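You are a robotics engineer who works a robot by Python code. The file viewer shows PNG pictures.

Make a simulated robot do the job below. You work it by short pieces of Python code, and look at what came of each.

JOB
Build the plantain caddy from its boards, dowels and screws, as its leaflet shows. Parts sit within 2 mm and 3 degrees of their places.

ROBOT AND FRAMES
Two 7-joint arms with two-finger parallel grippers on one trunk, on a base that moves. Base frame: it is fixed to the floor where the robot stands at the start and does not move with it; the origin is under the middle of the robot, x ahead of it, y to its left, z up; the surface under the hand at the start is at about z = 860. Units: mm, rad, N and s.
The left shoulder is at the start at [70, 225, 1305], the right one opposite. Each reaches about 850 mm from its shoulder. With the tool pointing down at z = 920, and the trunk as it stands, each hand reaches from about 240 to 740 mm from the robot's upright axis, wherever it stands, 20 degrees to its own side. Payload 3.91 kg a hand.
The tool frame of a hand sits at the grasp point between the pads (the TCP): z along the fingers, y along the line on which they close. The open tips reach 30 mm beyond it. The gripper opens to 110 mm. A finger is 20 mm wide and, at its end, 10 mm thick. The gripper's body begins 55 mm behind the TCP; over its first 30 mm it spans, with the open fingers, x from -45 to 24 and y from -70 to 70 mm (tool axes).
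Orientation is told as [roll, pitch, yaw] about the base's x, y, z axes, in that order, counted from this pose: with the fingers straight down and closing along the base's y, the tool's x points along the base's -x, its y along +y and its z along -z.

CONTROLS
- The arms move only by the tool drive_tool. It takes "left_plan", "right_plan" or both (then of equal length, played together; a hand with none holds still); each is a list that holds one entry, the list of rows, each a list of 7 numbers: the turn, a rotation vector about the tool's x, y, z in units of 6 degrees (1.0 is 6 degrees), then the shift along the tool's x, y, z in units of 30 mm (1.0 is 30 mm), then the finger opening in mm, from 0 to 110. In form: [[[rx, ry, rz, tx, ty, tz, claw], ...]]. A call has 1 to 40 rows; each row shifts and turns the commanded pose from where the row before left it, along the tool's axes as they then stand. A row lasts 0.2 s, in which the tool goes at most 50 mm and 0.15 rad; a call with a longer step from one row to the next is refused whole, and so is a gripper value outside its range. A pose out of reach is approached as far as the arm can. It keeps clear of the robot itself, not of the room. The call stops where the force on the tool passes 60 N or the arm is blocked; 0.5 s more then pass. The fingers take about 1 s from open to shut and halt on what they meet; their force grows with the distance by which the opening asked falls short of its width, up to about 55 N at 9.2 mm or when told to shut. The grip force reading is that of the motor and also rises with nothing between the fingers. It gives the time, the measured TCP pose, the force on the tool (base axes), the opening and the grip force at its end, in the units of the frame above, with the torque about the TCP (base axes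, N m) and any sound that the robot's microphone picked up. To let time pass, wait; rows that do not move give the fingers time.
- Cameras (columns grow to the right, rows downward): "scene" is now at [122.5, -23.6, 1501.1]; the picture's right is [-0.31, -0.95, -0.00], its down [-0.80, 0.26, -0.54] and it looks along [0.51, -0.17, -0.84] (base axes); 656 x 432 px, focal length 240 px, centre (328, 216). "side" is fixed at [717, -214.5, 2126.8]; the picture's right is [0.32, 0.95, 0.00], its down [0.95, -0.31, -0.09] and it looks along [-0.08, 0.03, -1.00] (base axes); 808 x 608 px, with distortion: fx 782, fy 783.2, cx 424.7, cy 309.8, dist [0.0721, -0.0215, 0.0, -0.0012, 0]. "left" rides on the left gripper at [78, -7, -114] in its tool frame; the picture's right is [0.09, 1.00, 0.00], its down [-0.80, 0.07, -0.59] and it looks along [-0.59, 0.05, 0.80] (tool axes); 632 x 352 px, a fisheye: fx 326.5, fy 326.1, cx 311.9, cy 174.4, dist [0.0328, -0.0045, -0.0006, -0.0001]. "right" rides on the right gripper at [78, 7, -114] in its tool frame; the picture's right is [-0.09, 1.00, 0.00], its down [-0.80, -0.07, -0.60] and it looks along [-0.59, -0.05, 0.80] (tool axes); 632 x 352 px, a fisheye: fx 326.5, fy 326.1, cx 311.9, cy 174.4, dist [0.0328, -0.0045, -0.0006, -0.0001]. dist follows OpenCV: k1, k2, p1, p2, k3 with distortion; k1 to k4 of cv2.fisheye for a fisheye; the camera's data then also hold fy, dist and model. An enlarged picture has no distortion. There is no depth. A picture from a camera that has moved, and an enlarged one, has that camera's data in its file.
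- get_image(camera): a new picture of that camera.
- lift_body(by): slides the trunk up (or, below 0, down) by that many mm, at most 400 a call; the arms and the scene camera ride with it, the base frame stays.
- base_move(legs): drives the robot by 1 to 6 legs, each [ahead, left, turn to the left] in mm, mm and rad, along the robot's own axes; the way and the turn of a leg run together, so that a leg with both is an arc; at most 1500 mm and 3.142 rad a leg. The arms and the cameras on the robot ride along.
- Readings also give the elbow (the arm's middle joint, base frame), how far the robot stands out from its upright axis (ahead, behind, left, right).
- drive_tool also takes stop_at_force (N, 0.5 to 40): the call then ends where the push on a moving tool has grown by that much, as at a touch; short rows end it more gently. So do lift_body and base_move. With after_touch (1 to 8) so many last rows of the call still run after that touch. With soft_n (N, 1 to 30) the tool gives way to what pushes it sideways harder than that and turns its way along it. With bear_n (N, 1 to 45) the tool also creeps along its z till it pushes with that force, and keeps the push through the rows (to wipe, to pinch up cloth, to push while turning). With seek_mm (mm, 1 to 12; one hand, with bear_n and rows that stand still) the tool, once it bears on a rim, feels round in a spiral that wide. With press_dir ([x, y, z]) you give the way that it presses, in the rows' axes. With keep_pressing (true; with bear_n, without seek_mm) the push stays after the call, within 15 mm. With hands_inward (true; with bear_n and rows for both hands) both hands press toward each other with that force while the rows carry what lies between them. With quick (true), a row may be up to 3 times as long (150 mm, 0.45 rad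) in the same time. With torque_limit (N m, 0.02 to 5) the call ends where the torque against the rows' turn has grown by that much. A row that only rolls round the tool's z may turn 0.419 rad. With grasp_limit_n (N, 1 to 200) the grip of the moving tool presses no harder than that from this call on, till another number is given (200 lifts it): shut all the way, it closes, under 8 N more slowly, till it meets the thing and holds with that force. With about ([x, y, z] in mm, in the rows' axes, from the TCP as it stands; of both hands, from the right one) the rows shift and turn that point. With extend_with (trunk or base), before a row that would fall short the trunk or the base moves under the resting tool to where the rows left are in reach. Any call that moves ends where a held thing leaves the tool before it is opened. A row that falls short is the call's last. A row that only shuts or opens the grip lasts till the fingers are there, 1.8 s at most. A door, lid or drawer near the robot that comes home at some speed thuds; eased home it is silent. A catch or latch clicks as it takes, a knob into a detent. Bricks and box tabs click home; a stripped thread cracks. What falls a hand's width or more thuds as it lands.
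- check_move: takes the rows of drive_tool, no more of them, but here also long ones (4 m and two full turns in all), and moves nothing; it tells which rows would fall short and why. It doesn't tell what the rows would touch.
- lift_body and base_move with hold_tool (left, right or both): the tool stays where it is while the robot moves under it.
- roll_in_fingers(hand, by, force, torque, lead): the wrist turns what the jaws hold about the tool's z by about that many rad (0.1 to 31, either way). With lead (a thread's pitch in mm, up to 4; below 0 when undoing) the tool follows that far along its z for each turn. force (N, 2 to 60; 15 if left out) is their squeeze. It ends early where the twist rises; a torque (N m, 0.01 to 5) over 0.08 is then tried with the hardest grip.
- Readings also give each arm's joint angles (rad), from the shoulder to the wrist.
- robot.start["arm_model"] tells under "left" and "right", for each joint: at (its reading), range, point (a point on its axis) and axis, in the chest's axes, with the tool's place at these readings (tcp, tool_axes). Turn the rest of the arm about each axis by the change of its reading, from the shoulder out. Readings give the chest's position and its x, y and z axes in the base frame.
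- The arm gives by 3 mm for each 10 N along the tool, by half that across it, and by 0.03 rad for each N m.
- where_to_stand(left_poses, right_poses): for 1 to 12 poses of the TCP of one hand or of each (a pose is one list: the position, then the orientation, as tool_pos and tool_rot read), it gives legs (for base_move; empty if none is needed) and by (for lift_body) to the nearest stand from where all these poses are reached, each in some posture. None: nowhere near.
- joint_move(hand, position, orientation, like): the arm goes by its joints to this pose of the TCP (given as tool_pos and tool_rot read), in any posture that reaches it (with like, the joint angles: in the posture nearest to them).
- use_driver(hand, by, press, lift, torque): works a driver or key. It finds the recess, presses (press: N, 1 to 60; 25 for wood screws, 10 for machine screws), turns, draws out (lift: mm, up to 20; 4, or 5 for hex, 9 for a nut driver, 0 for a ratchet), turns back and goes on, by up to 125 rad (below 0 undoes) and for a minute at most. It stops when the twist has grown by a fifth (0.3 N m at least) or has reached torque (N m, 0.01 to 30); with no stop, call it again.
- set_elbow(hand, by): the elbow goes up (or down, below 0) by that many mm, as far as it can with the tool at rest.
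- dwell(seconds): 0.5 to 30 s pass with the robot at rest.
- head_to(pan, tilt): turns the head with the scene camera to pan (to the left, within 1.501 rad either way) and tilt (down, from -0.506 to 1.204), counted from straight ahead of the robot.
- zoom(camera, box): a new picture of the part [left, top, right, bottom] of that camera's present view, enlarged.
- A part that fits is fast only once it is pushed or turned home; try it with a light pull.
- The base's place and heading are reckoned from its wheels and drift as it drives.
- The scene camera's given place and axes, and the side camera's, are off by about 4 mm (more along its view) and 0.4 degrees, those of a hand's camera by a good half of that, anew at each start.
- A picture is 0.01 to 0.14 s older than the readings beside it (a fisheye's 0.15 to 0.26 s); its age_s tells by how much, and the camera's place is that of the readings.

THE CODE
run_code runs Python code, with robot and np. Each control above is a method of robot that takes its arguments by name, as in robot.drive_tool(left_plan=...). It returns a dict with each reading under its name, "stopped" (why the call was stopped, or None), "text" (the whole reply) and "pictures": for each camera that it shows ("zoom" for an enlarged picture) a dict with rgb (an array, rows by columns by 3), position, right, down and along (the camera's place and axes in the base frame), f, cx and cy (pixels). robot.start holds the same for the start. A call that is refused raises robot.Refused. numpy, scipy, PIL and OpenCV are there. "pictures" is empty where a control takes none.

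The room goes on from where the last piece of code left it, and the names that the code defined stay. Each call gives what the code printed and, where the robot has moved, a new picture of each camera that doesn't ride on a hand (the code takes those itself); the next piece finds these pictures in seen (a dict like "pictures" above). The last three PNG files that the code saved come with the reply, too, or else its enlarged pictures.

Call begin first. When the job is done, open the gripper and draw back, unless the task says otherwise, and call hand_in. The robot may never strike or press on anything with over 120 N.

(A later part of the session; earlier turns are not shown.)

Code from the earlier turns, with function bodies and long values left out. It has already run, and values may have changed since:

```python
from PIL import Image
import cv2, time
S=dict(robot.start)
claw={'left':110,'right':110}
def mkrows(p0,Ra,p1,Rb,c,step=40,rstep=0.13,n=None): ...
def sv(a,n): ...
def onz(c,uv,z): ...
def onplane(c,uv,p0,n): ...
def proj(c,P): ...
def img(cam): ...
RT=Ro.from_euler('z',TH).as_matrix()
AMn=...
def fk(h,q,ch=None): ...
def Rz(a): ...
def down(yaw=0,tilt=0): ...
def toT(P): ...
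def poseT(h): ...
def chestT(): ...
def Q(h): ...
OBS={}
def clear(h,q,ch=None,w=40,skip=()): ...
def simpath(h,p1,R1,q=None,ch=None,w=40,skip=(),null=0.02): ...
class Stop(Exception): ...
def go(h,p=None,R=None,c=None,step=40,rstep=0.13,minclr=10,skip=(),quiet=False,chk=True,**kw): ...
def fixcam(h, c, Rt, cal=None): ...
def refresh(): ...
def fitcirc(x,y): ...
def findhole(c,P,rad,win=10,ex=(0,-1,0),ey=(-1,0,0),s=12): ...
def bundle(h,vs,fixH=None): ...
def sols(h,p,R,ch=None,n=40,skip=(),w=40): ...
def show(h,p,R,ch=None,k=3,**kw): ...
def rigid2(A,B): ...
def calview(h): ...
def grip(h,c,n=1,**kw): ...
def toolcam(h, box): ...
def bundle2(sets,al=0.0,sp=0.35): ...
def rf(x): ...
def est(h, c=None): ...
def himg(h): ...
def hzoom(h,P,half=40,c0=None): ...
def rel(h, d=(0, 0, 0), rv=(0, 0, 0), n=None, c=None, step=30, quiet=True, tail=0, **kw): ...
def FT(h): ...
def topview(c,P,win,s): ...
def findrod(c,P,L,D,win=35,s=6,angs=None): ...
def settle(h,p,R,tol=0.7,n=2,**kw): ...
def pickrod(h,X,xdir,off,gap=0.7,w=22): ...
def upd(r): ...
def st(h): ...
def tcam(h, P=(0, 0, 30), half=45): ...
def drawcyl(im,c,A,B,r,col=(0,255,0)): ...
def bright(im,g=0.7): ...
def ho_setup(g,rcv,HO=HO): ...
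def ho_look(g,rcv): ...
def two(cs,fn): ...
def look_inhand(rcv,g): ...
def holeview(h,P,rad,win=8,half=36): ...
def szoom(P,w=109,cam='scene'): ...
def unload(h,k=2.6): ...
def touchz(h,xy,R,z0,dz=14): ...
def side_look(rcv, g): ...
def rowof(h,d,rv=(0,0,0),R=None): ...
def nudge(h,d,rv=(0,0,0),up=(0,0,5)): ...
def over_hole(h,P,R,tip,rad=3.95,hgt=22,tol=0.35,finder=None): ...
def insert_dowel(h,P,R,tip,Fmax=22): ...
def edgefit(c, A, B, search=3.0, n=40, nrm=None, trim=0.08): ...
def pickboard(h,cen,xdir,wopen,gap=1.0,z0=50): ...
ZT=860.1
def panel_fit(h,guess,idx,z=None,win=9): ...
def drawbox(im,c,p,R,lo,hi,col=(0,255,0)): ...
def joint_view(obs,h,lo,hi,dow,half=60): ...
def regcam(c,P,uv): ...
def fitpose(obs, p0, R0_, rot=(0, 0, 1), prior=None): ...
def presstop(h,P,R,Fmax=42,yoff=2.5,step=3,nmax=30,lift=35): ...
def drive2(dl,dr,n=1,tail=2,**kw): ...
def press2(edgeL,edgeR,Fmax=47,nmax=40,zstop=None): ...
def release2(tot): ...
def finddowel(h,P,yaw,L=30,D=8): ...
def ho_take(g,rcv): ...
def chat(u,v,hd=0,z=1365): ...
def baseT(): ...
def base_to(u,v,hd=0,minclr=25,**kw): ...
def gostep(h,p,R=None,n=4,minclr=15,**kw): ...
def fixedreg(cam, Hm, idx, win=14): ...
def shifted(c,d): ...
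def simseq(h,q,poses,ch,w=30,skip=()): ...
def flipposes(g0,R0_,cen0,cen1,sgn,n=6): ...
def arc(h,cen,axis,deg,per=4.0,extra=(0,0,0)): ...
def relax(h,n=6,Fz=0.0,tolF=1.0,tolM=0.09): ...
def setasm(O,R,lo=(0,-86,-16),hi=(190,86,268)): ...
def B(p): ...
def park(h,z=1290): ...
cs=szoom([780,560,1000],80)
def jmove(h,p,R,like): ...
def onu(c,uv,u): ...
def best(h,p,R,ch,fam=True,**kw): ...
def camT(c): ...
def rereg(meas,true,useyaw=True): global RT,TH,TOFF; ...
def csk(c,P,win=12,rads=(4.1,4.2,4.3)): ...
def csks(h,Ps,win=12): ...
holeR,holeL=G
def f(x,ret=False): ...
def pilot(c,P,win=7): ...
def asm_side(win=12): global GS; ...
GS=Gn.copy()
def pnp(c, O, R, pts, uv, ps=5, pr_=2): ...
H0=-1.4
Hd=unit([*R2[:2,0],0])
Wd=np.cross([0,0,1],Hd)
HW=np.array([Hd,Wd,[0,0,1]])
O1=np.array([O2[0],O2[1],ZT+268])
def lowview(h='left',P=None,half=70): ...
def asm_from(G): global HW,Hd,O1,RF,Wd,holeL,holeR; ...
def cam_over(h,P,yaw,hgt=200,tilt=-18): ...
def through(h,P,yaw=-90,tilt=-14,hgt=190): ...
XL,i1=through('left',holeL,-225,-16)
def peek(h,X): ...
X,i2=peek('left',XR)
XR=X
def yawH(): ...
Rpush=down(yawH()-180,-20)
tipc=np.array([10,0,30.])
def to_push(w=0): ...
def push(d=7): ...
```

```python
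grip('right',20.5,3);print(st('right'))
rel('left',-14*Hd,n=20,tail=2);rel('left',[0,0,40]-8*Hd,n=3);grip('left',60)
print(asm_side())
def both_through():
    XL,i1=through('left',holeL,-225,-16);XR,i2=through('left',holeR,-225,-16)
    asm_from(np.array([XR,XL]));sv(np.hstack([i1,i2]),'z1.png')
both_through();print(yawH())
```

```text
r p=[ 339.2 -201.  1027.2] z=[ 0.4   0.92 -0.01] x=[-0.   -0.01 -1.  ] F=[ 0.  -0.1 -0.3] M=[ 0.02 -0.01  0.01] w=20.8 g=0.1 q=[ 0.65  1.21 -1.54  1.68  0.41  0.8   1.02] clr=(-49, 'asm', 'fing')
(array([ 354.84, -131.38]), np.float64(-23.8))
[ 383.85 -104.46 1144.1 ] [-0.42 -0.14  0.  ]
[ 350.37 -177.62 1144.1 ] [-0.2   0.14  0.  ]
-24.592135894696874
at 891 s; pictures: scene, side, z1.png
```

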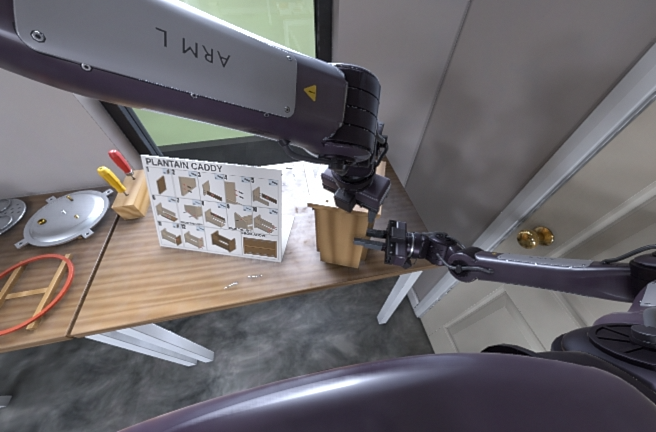

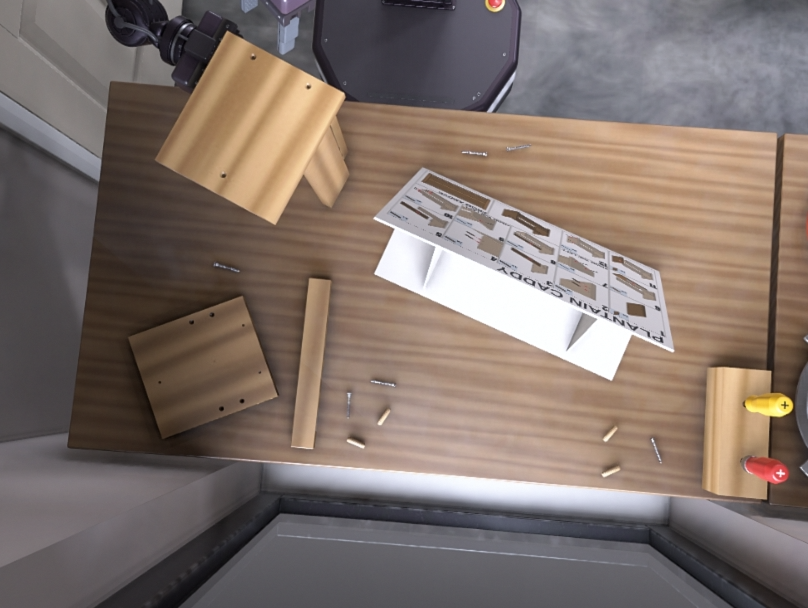

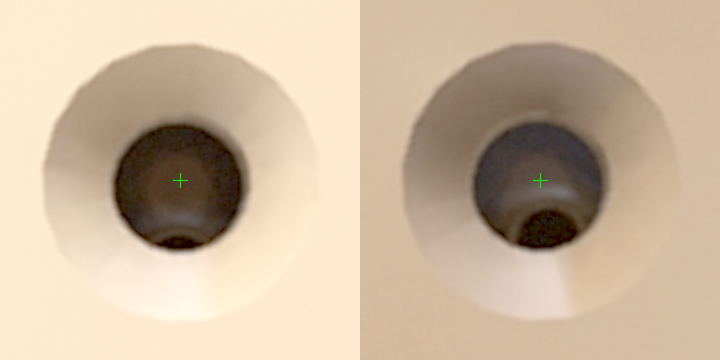

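```python
def adjust(d,yaw):
    global Rpush
    Rpush=down(yawH()-180,-20)
    to_push(-10);push(6)
    grip('right',0,2)
    d=np.array(d,float)+np.cross([0,0,np.deg2rad(yaw)],-65.5*Wd)
    rel('right',d+[0,0,1.0],[0,0,yaw],n=4,tail=2);rel('right',[0,0,-1.0],n=2,tail=3);print(FT('right'),np.array(S['right_moment'])@RT)
    grip('right',20.5,3)
    rel('left',-14*Hd,n=20,tail=2);rel('left',[0,0,40]-8*Hd,n=3);grip('left',60)
    print(asm_side());both_through()
adjust([2.3,0.15,0],-0.6)
```

```text
pushed 17.5 shift [ 4.94 -0.46  0.  ] [-0.35  0.44  0.29]
[-0.48 -0.63  0.11] [-0.1   0.04  0.02]
(array([ 357.61, -133.03]), np.float64(-23.55))
[ 386.92 -106.   1144.1 ] [-0.04  0.85  0.  ]
[ 353.13 -179.25 1144.1 ] [-1.66 -1.08  0.  ]
at 917 s; pictures: scene, side, z1.png
```

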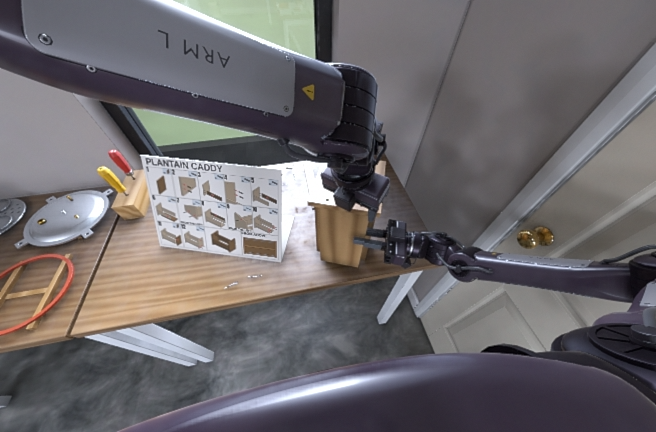

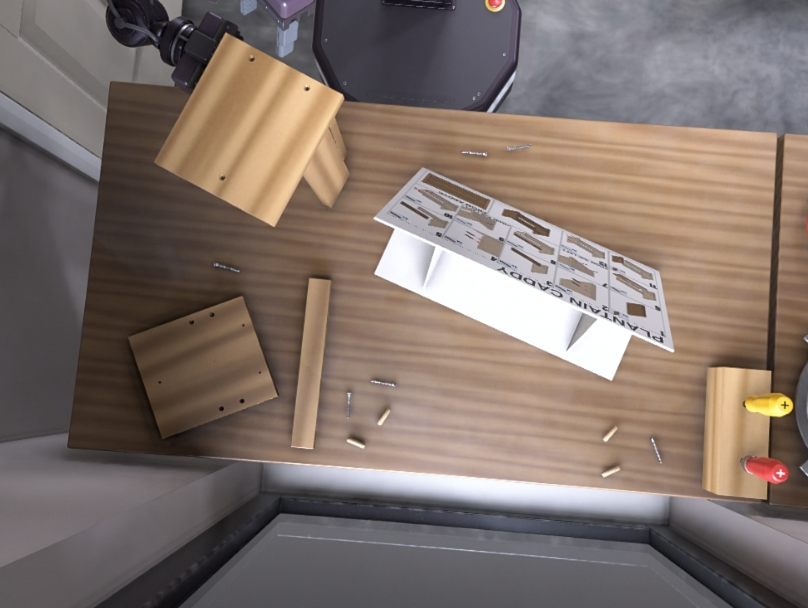

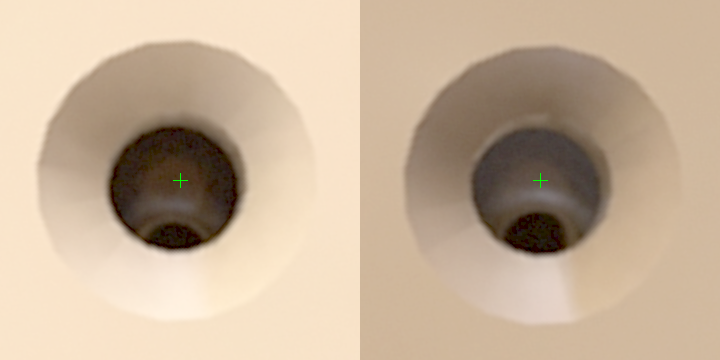

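```python
c=tcam('right',(0,0,10),70);sv(bright(c['rgb']),'z1.png')
pr,Rr_=est('right');print((pr-O1)@HW.T,st('right'))
go('left',[290,30,1180],down(-75,50),c=70)
c=lowview(P=O1+30*Wd-[0,0,30],half=100)
sv(bright(tcam('right',(0,0,10),70)['rgb']),'z2.png')
```

```text
[  10.53  -63.79 -100.11] r p=[ 340.7 -199.8 1028.2] z=[ 0.4   0.92 -0.01] x=[ 0.   -0.01 -1.  ] F=[-1.1 -0.1 -0.2] M=[0.01 0.03 0.  ] w=20.5 g=0.0 q=[ 0.65  1.21 -1.54  1.68  0.42  0.79  1.02] clr=(-41, 'asm', 'fing')
l p=[ 291.6   30.5 1180.5] z=[ 0.2  -0.74 -0.64] x=[-0.16  0.62 -0.77] F=[-0.3 -0.1  0.1] M=[-0.03 -0.   -0.01] w=69.8 g=0.0 q=[ 1.89  1.14 -1.97  2.34 -0.53  0.1   1.5 ] clr=(107, 'asm', 'fing')
at 922 s; pictures: scene, side, z1.png, z2.png
```

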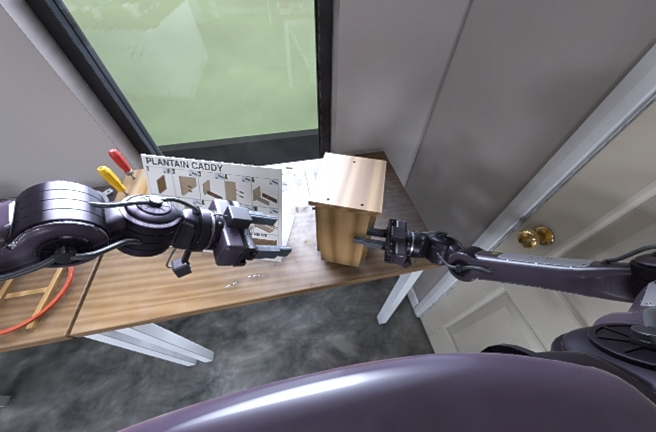

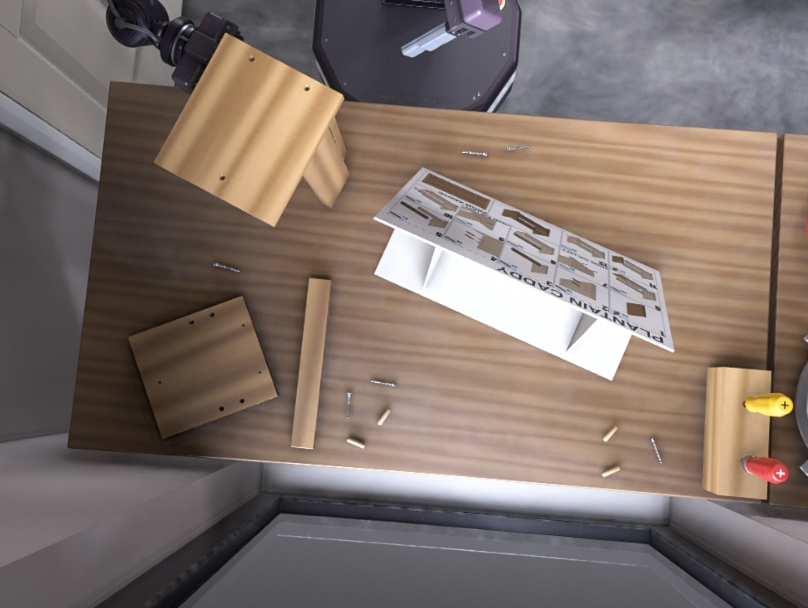

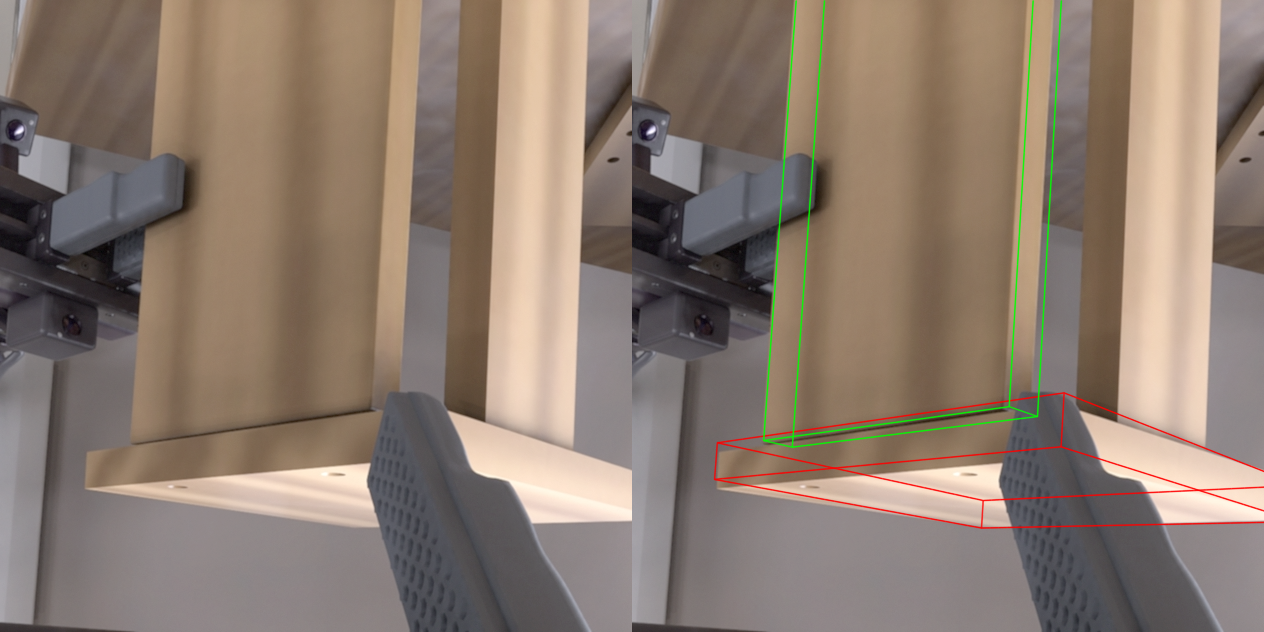

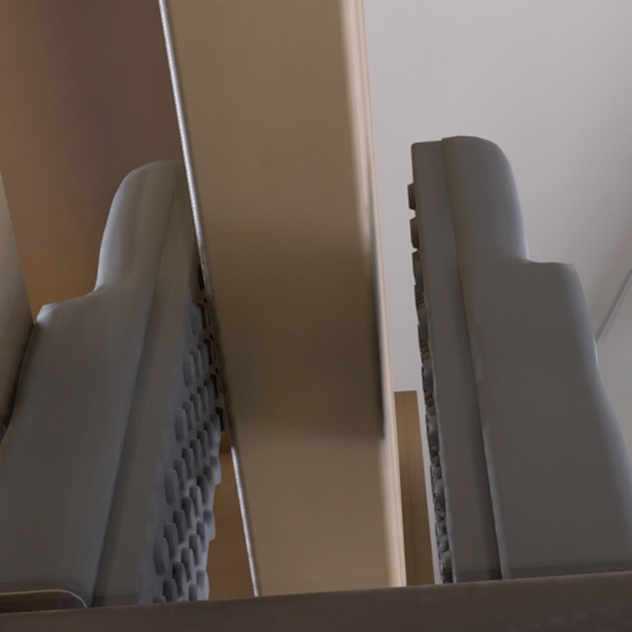

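```python
grip('right',0,2);print(asm_side())
rel('right',-5.3*Hd,n=8,tail=3);print(asm_side(),FT('right'),np.array(S['right_moment'])@RT)
grip('right',19,3);print(asm_side(),st('right'))
asm_from(GS[:2]+[0,-0.5,0])
go('left',[320,-20,1250],down(-120,10),c=60,quiet=True);go('left',[330,-30,1250],down(-170,0),quiet=True)
both_through()
```

```text
(array([ 351.65, -129.95]), np.float64(-23.62))
(array([ 348.72, -130.19]), np.float64(-22.77)) [ 2.82 -0.66  2.34] [-0.45 -0.25 -0.07]
(array([ 349.15, -133.13]), np.float64(-21.21)) r p=[ 338.1 -198.6 1027.8] z=[ 0.41  0.91 -0.01] x=[ 0.01 -0.02 -1.  ] F=[0.1 0.1 0. ] M=[ 0.03 -0.01  0.02] w=18.7 g=0.0 q=[ 0.64  1.22 -1.54  1.69  0.43  0.78  1.01] clr=(-37, 'asm', 'fing')
[ 376.49 -106.16 1144.1 ] [-0.68  0.72  0.  ]
[ 346.77 -180.06 1144.1 ] [-0.32 -2.73  0.  ]
at 935 s; pictures: scene, side, z1.png
```

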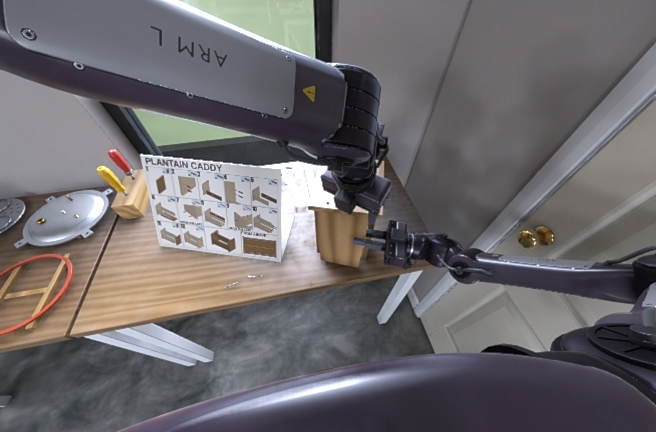

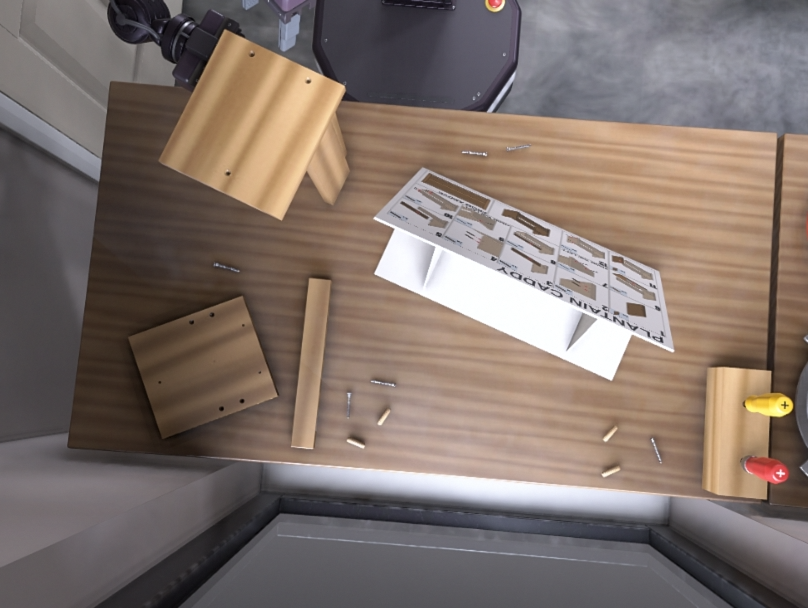

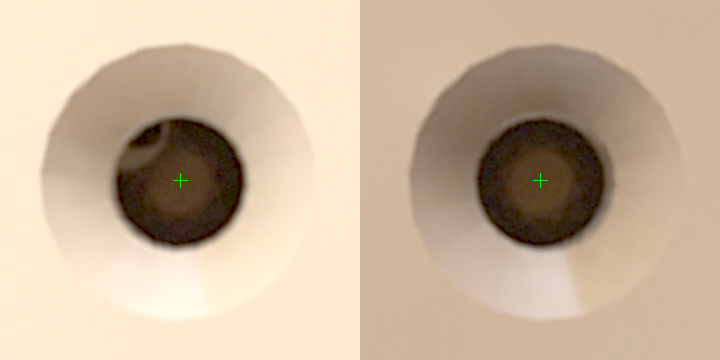

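```python
LEV=65.5
def adjust(d,yaw,out=0):
    global Rpush,LEV
    Rpush=down(yawH()-180,-20)
    to_push(-5);push(7)
    if out:
        rel('right',-out*poseT('right')[1][:,2],n=6,tail=2);LEV+=out
    grip('right',0,2);p0=est('right')[0]
    d=np.array(d,float)+np.cross([0,0,np.deg2rad(yaw)],-LEV*Wd)
    rel('right',d+[0,0,1.0],[0,0,yaw],n=4,tail=2);rel('right',[0,0,-1.0],n=2,tail=3);print(FT('right'),np.array(S['right_moment'])@RT,est('right')[0]-p0,d)
    grip('right',19.5,3)
    rel('left',-15*Hd,n=24,tail=2);rel('left',[0,0,40]-8*Hd,n=3);grip('left',60)
    print(asm_side());both_through()
adjust([-0.3,-2.3,0],2.5,out=9)
```

```text
pushed 20.0 shift [ 6.46 -0.43  0.  ] [-0.41 -0.19 -0.45]
[-0.87 -1.37  1.8 ] [0.17 0.03 0.03] [ 3.3  -3.31 -0.25] [ 2.72 -3.51  0.  ]
(array([ 348.47, -132.79]), np.float64(-21.24))
[ 375.39 -105.67 1144.1 ] [-2.31  0.15  0.  ]
[ 346.21 -178.89 1144.1 ] [0.31 1.24 0.  ]
at 963 s; pictures: scene, side, z1.png
```

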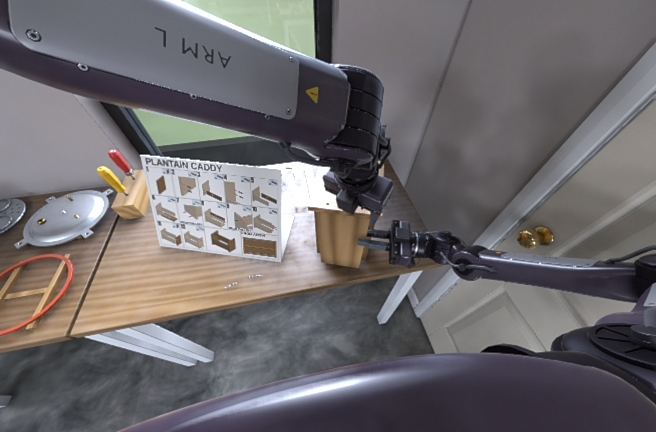

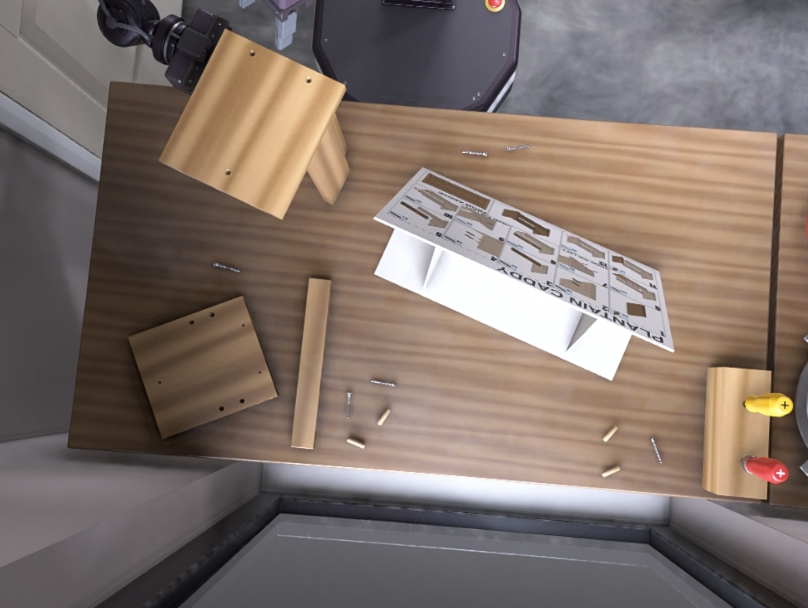

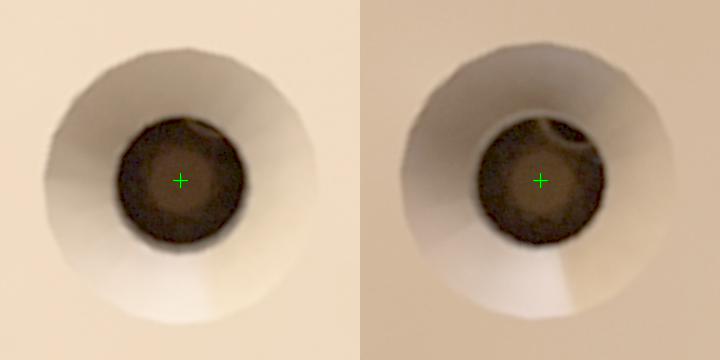

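```python
import inspect
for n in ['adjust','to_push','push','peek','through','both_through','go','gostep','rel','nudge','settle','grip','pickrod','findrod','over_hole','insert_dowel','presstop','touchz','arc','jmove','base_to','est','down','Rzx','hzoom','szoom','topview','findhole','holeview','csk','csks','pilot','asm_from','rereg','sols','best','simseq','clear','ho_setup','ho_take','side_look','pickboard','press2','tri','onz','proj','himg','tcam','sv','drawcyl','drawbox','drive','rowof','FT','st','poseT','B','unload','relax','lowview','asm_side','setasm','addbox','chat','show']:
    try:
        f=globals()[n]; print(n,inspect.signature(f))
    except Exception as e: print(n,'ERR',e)
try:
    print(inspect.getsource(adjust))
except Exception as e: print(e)
st()
from PIL import Image
Image.new('RGB',(8,8)).save('z0.png')
```

```text
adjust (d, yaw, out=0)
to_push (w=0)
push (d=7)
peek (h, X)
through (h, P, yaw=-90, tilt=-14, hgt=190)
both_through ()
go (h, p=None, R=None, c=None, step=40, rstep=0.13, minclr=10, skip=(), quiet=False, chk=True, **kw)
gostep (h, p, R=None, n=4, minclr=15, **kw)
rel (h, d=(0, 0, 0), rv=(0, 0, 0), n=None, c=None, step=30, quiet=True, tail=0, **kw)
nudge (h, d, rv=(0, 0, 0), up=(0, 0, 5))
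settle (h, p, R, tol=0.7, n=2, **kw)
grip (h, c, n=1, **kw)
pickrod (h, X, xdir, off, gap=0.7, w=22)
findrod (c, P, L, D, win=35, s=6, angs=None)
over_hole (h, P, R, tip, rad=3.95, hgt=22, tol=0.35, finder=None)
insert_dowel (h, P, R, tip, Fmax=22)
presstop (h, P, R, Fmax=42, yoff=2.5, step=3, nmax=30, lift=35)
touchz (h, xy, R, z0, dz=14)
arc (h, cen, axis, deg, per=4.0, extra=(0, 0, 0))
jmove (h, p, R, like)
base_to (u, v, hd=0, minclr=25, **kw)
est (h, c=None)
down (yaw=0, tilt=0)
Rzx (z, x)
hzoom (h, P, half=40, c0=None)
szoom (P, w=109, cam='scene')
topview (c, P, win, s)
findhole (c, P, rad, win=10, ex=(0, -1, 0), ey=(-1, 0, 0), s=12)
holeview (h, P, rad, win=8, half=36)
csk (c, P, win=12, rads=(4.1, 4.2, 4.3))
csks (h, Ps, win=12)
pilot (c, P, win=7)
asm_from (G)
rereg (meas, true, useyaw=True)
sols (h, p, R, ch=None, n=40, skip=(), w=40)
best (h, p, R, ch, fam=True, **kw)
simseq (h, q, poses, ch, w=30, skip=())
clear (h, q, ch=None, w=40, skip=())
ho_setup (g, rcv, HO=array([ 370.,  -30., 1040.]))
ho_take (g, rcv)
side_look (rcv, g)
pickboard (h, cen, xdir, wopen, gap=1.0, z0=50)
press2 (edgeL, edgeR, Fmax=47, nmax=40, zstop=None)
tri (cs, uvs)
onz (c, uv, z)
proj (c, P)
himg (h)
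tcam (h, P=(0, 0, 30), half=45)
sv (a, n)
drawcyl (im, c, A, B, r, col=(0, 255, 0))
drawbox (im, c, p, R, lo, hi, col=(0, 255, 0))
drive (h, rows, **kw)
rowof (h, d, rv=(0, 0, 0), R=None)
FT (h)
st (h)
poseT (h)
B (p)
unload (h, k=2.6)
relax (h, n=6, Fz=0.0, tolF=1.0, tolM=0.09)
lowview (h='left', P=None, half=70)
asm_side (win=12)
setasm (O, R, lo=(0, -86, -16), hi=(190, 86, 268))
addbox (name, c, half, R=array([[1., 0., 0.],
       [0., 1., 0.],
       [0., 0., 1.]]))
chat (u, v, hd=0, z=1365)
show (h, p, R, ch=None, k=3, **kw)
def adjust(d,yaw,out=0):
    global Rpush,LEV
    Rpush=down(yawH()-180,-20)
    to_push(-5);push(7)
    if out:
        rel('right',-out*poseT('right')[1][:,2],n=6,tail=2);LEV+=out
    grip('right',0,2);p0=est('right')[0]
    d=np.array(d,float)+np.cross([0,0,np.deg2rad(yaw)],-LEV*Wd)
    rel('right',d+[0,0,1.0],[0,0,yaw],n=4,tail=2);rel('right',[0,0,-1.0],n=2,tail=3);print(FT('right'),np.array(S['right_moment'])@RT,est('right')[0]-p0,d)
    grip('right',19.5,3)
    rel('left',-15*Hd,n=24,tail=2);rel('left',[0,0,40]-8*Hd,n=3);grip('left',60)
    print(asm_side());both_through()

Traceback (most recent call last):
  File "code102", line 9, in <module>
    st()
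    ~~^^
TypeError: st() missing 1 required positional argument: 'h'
at 963 s; pictures: none, as the robot has not moved
```

```python
Image=__import__('PIL.Image').Image
Image.new('RGB',(8,8)).save('z0.png')
```

```text
at 963 s; pictures: z0.png
```

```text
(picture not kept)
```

```python
print(OBS.keys() if hasattr(OBS,'keys') else OBS)
print(list(S.keys()))
Image.new('RGB',(8,8)).save('z0.png')
```

```text
dict_keys(['table', 'wall', 'back', 'leaf', 'leafrib', 'knob', 'asm', 'block', 'yellow', 'red'])
['stopped', 'text', 'clock', 'left_tool_pos', 'left_tool_rot', 'left_force', 'left_moment', 'left_gripper_width', 'left_grasp_force', 'left_joint angles', 'left_elbow', 'right_tool_pos', 'right_tool_rot', 'right_force', 'right_moment', 'right_gripper_width', 'right_grasp_force', 'right_joint angles', 'right_elbow', 'trunk travel left (down, up)', 'robot x, y, heading', 'stands out', 'chest position', 'chest axes', 'head pan, tilt', 'pictures', 'arm_model', "left joints allow a turn about the tool's z of", "right joints allow a turn about the tool's z of", 'left_mean force', 'right_mean force', 'right hand out of reach, approached as far as the arm can', 'stopped in row 14 (right hand)', 'stopped in row 7 (right hand)', 'stopped in row 12 (left hand)', 'stopped in row 11 (right hand)', 'stopped in row 12 (right hand)', 'stopped in row 11 (left hand)', 'stopped in row 7 (left hand)', 'stopped in row 5 (left hand)', 'stopped in row 8 (right hand)', 'stopped in row 3 (right hand)', 'stopped in row 16 (left hand)', 'stopped in row 15 (right hand)', 'stopped in row 2 (left hand)', 'stopped in row 9 (right hand)', 'stopped in row 13 (right hand)', 'stopped in row 18 (right hand)', 'left hand out of reach, approached as far as the arm can', 'stopped in row 21 (right hand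)']
at 963 s; pictures: z0.png
```

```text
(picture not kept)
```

```python
Image.new('RGB',(8,8)).save('z0.png')
```

```text
at 963 s; pictures: z0.png
```

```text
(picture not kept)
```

```python
Image.new('RGB',(8,8)).save('z0.png')
```

```text
at 963 s; pictures: z0.png
```

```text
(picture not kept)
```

```python
adjust([-2.5,1.15,0],0.2)
print(st('left'));print(st('right'))
```

```text
pushed 22.5 shift [ 7.8  -0.93  0.  ] [-0.27 -0.13  0.11]
[ 0.18 -0.31  0.24] [-0.05 -0.07 -0.07] [-2.74  1.02  0.41] [-2.26  1.05  0.  ]
(array([ 348.05, -132.58]), np.float64(-21.22))
[ 374.11 -103.87 1144.1 ] [-1.82  0.56  0.  ]
[ 346.24 -178.44 1144.1 ] [0.85 1.5  0.  ]
l p=[ 310.1 -153.6 1196.6] z=[ 0.2  -0.19 -0.96] x=[ 0.68 -0.68  0.27] F=[-0.5  0.6 -0.5] M=[-0.01 -0.01  0.  ] w=59.5 g=0.0 q=[ 2.41 -0.13 -2.08  1.74 -0.68  0.45 -0.34] clr=(31, 'asm', 'fing')
r p=[ 333.5 -207.4 1027.6] z=[ 0.36  0.93 -0.01] x=[ 0.   -0.01 -1.  ] F=[-0.4  0.7 -0.4] M=[-0.04  0.02 -0.02] w=19.4 g=0.1 q=[ 0.65  1.23 -1.53  1.67  0.39  0.85  1.02] clr=(-42, 'asm', 'fing')
at 991 s; pictures: scene, side, z1.png
```

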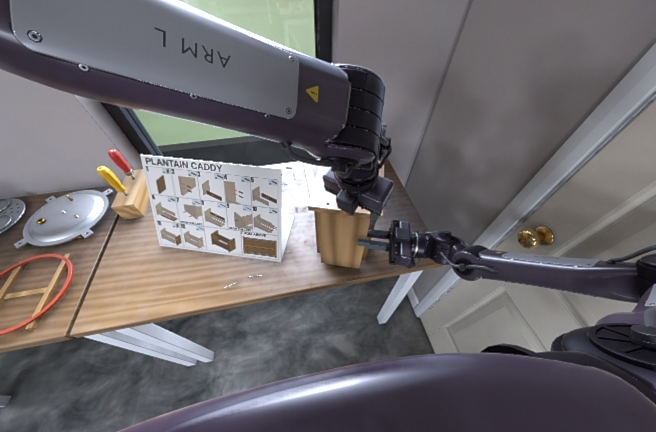

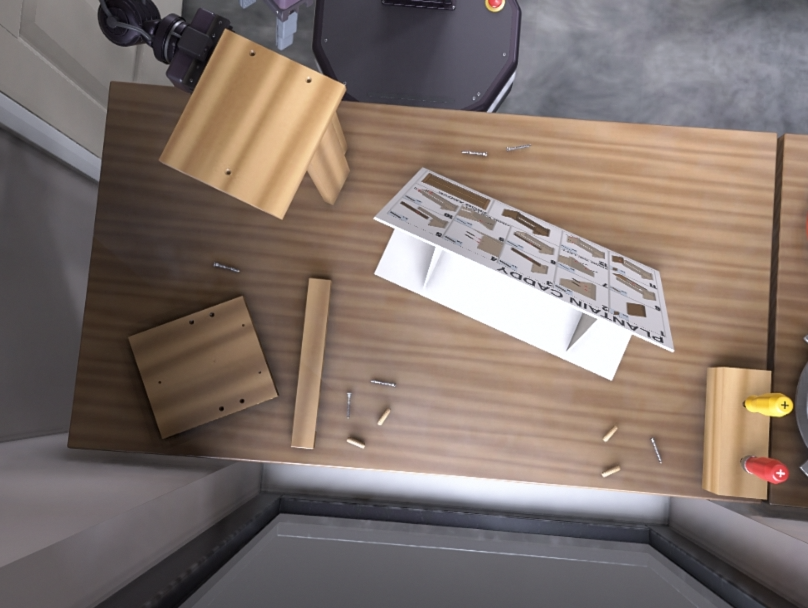

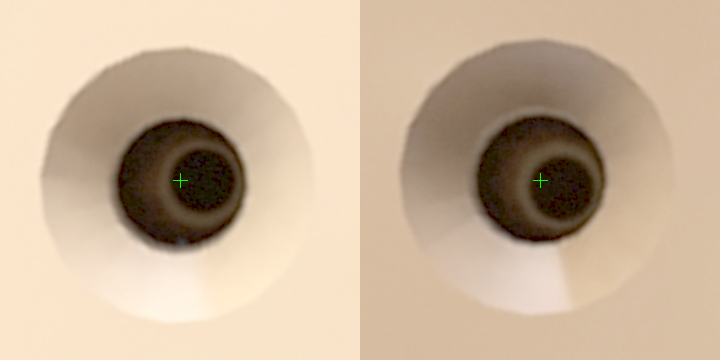

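```python
print(baseT(),holeL,holeR,yawH())
go('left',[290,-20,1215],down(-180,-5),quiet=True)
go('left',[330,110,1100],down(-120,0),quiet=True)
go('left',[370,140,960],down(-90,0),c=22)
c=hzoom('left',[370,131,ZT+2],45)
X,d,im=findrod(c,[370,131,ZT+2.5],40,4.5,win=35,s=8);print(X,d)
sv(im,'z1.png')
```

```text
(np.float64(-111.12723238939343), np.float64(-9.154077904270338), np.float64(-0.64749492328526)) [ 374.18 -103.69 1144.1 ] [ 346.17 -178.62 1144.1 ] -20.49130990589866
l p=[369.7 139.9 957.8] z=[ 0. -0. -1.] x=[-0.  1. -0.] F=[-0.1 -0.1  0.4] M=[-0.02  0.02 -0.02] w=21.5 g=0.1 q=[ 1.69  0.5  -2.21  1.64 -0.98  0.07  1.14] clr=(61, 'leaf', 'fing')
[386.17 118.17 862.6 ] [-0.92 -0.39  0.  ]
at 997 s; pictures: scene, side, z1.png
```

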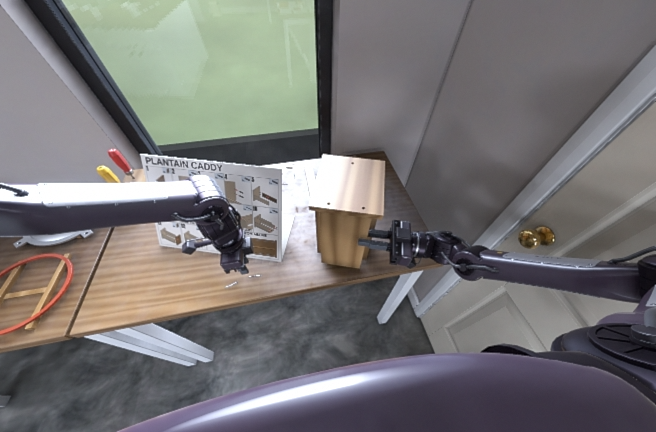

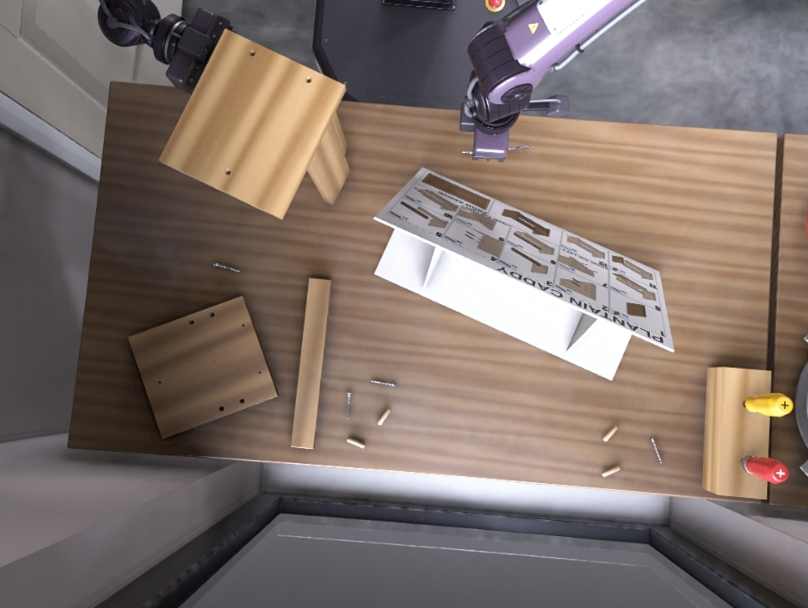

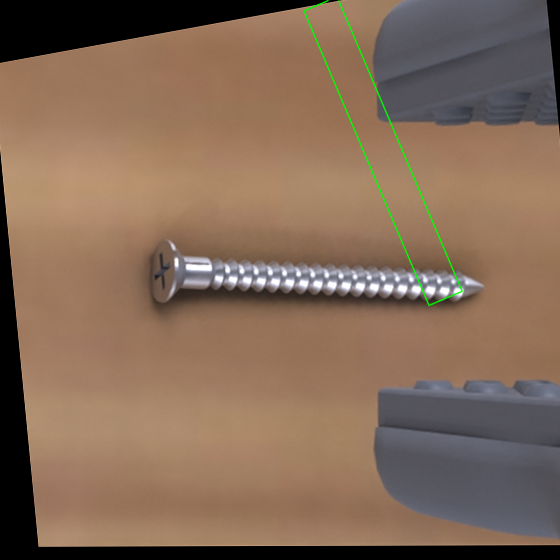

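```python
def scr_pts(c,P,hp,tp,win=35,s=8):
    im,m,toW,toI=topview(c,P,win,s)
    Hh=onz(c,proj(c,toW(hp)),ZT+3.7);Tt=onz(c,proj(c,toW(tp)),ZT+1.8);print('head',Hh,'tip',Tt,'len',np.linalg.norm(Hh-Tt));return Hh,Tt
Hh,Tt=scr_pts(c,[370,131,ZT+2.5],(165,271),(483,287))
pickrod('left',Hh,Hh-Tt,-14.5,gap=0.5,w=20)
ca=tcam('left',(0,0,28),50)
sv(bright(ca['rgb']),'z1.png')
```

```text
head [371.08 145.79 863.8 ] tip [369.14 105.25 861.9 ] len 40.63350288455433
touch [370.72 129.85 889.85] True
grip 2.5 55.2 [ 0.02 -0.23  0.53]
l p=[369.9 130.  931.2] z=[-0.01  0.   -1.  ] x=[0.04 1.   0.  ] F=[-0.1  0.5  0.5] M=[-0.    0.03  0.  ] w=2.5 g=55.2 q=[ 1.58  0.47 -2.16  1.56 -0.99  0.02  1.06] clr=(45, 'leaf', 'fing')
at 1004 s; pictures: scene, side, z1.png
```

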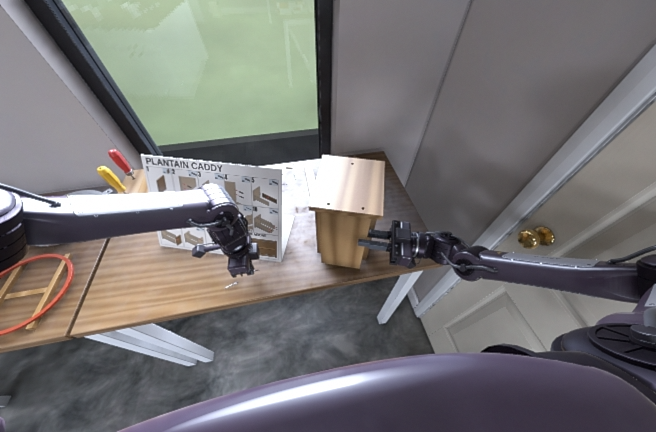

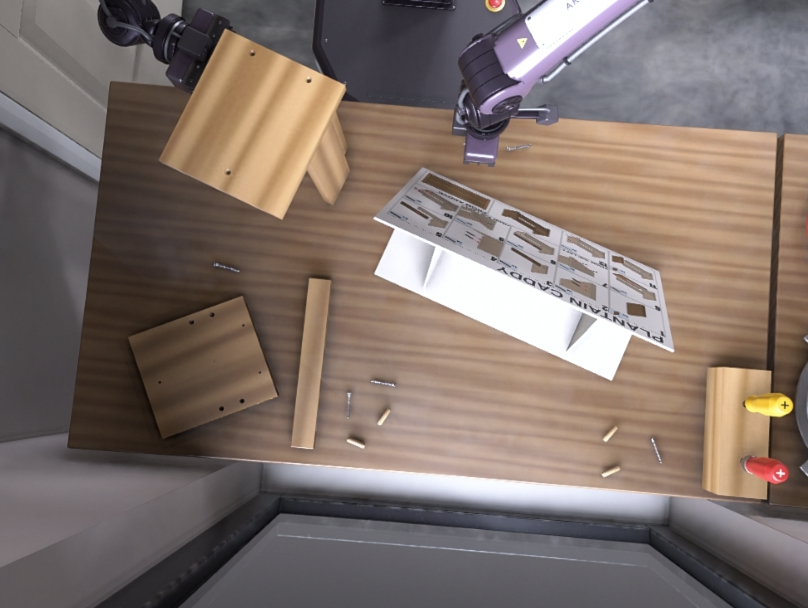

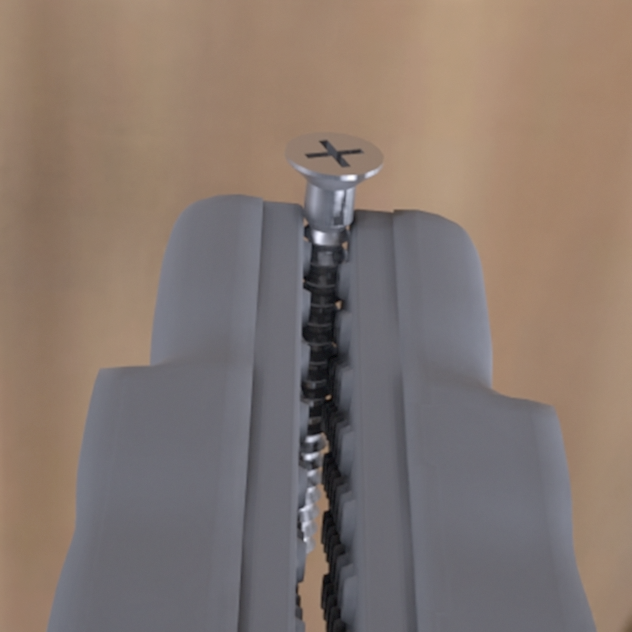

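```python
hd_=onplane(ca,(335,154),[0,0,26.8],[0,0,1]);print(hd_)
Rs=down(-220,-90);tipS=np.array([hd_[0]-40,0,28.3])
P1=holeR+[0,0,45]-Rs@tipS
poses=[([340,110,1080],down(-130,0)),([320,50,1210],down(-190,-20)),([320,-60,1240],down(-220,-55)),(P1+[0,0,15],Rs),(P1,Rs)]
print(simseq('left',Q('left'),poses,chestT(),w=5))
for p,R in poses: go('left',p,R,quiet=True)
print(st('left'))
c=hzoom('left',holeR,45);sv(bright(c['rgb']),'z1.png')
```

```text
[15.7   0.01 26.8 ]
(array([ 2.2 , -0.24, -2.55,  2.09,  0.62, -1.34, -0.96]), np.float64(0.0), (59, 'asm', 'fing'), np.float64(0.02))
l p=[ 326.2 -159.5 1214.9] z=[ 0.77 -0.64 -0.  ] x=[0. 0. 1.] F=[0.2 0.4 1. ] M=[-0.01 -0.03  0.  ] w=2.7 g=55.3 q=[ 2.26 -0.26 -2.53  2.12  0.49 -1.36 -0.8 ] clr=(62, 'asm', 'fing')
at 1013 s; pictures: scene, side, z1.png
```

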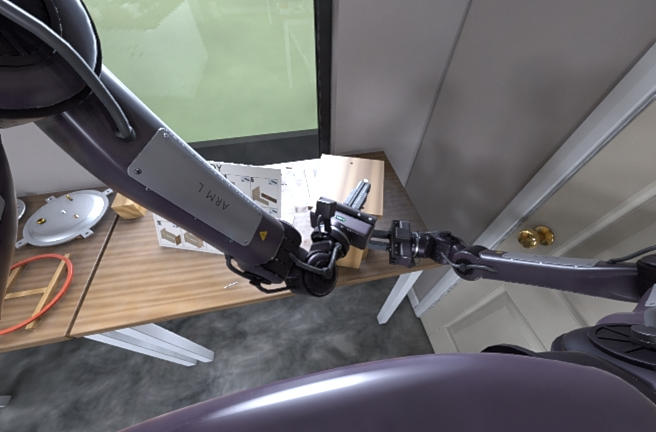

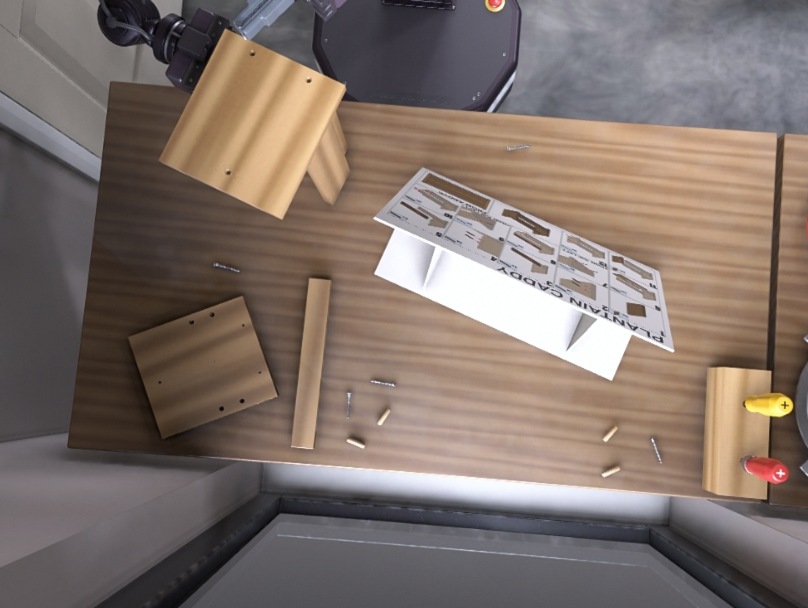

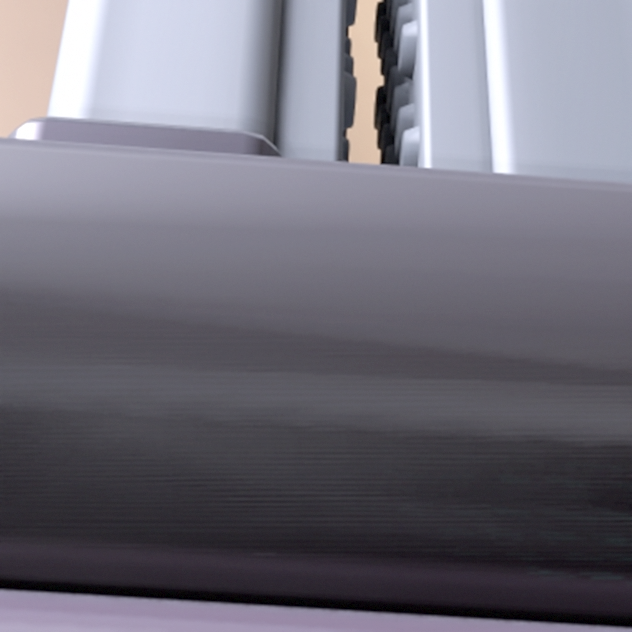

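```python
def scr_look(h,P,Rs,tip,side=1,hg=8):
    p=P+[0,0,hg]-Rs@tip+Rs[:,1]*26*side
    go(h,p+[0,0,10],Rs,quiet=True,skip=('asm',));settle(h,p,Rs)
    c=hzoom(h,P,30);X,r,sc,im=csk(c,P,10);print('hole',X,r,sc,'was',P)
    sv(np.hstack([cv2.resize(bright(c['rgb']),(400,400)),cv2.resize(im,(400,400))]),'z1.png');return X,c
print(Rs[:,1])
X,c=scr_look('left',holeR,Rs,tipS,side=-1)
cs=szoom(est('left')[0]+Rs@tipS,50);p,R=est('left')
sv(drawcyl(bright(cs['rgb']),cs,p+R@(tipS+[40,0,-1.5]),p+R@tipS,2),'z2.png')
```

```text
[-0.64 -0.77  0.  ]
Traceback (most recent call last):
  File "code111", line 7, in <module>
    X,c=scr_look('left',holeR,Rs,tipS,side=-1)
        ~~~~~~~~^^^^^^^^^^^^^^^^^^^^^^^^^^^^^^
  File "code111", line 3, in scr_look
    go(h,p+[0,0,10],Rs,quiet=True,skip=('asm',));settle(h,p,Rs)
    ~~^^^^^^^^^^^^^^^^^^^^^^^^^^^^^^^^^^^^^^^^^^
  File "code8", line 91, in go
    if 'every row is in reach' not in t: raise Stop(t)
                                         ^^^^^^^^^^^^^
Stop: left hand would fall short: row 1 (row 1: the arm would meet the robot's body; short by 31.0 mm and 0.0 rad; another posture of the arm reaches the last pose; with extend_with the robot looks for a place from which the rows are in reach)
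at 1013 s; pictures: scene, side
```

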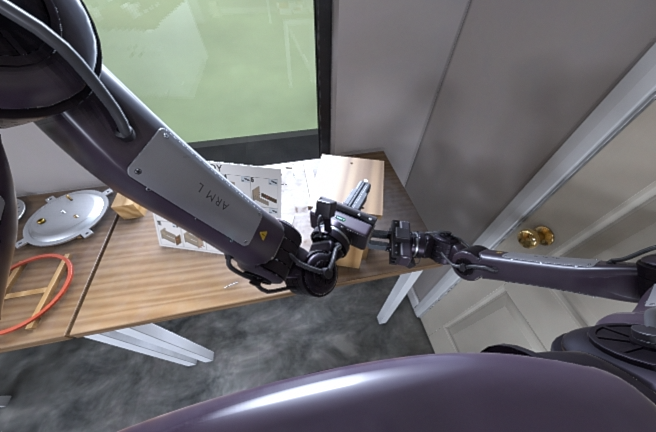

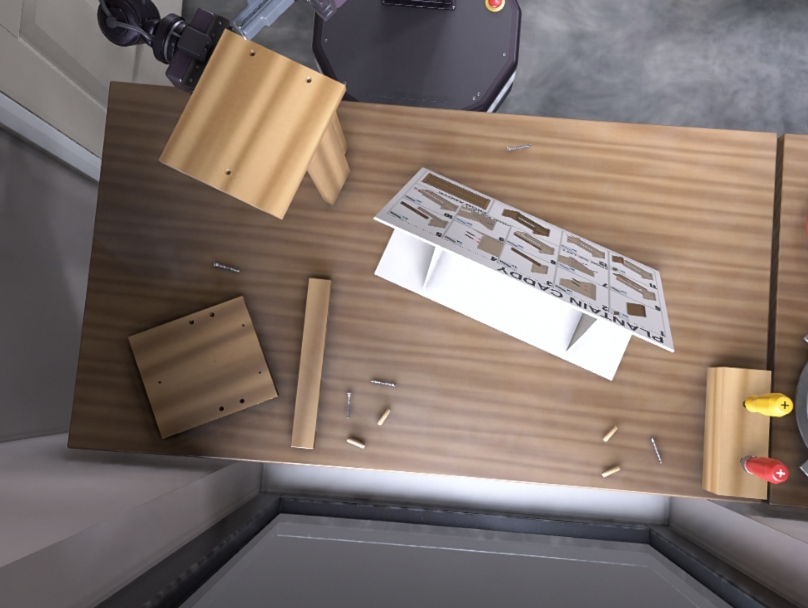

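```python
def chk(h,seq,c=None):
    p0,Ra=poseT(h);rows=[]
    for p,R in seq:
        rows+=mkrows(p0,Ra,np.array(p,float),R,claw[h],40,0.13);p0,Ra=np.array(p,float),R
    t=robot.check_move(**{h+'_plan':[rows]})['text'];return len(rows),t[:260]
p,R=poseT('left')
for d in([0,0,-10],[0,0,-40],[15,0,0],[0,20,0],[0,-20,0]): print(d,chk('left',[(p+d,R)]))
for yw in(-230,-235,-210):
    R2=down(yw,-90);print(yw,chk('left',[(holeR+[0,0,45]-R2@tipS,R2),(holeR+[0,0,-10]-R2@tipS,R2)]))
print(toT(S['left_elbow']),toT(S['right_elbow']),fk('left',Q('left'),chestT())[2])
print(AMn['left']['rg'])
Image.new('RGB',(8,8)).save('z0.png')
```

```text
[0, 0, -10] (1, 'every row is in reach')
[0, 0, -40] (1, "left hand would fall short: row 1 (row 1: the arm would meet the robot's body; short by 32.0 mm and 0.0 rad; another posture of the arm reaches the last pose; with extend_with the robot looks for a place from which the rows are in reach)")
[15, 0, 0] (1, 'every row is in reach')
[0, 20, 0] (1, "left hand would fall short: row 1 (row 1: the arm would meet the robot's body; short by 12.0 mm and 0.0 rad; another posture of the arm reaches the last pose; with extend_with the robot looks for a place from which the rows are in reach)")
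[0, -20, 0] (1, 'every row is in reach')
-230 (4, "left hand would fall short: row 1, 2, 3, 4 (row 1: the arm would meet the robot's body; short by 1.0 mm and 0.07 rad; another posture of the arm reaches the last pose; with extend_with the robot looks for a place from which the rows are in reach)")
-235 (5, "left hand would fall short: row 1, 2, 3, 4, 5 (row 1: the arm would meet the robot's body; short by 1.0 mm and 0.07 rad; another posture of the arm reaches the last pose; with extend_with the robot looks for a place from which the rows are in reach)")
-210 (4, 'every row is in reach')
[ 194.74  124.68 1531.9 ] [  26.84 -511.82 1267.6 ] [[ -39.32  142.88 1360.45]
 [ -38.6   212.88 1360.51]
 [  28.1   189.41 1416.18]
 [ 191.89  123.51 1531.58]
 [ 197.61   16.18 1266.83]
 [ 176.15  -34.36 1215.73]
 [ 218.22  -69.79 1215.94]]
[[-1.15  2.97]
 [-0.4   2.57]
 [-2.57  2.57]
 [ 0.03  2.51]
 [-1.47  1.47]
 [-2.01  2.01]
 [-3.    3.  ]]
at 1013 s; pictures: scene, side, z0.png
```

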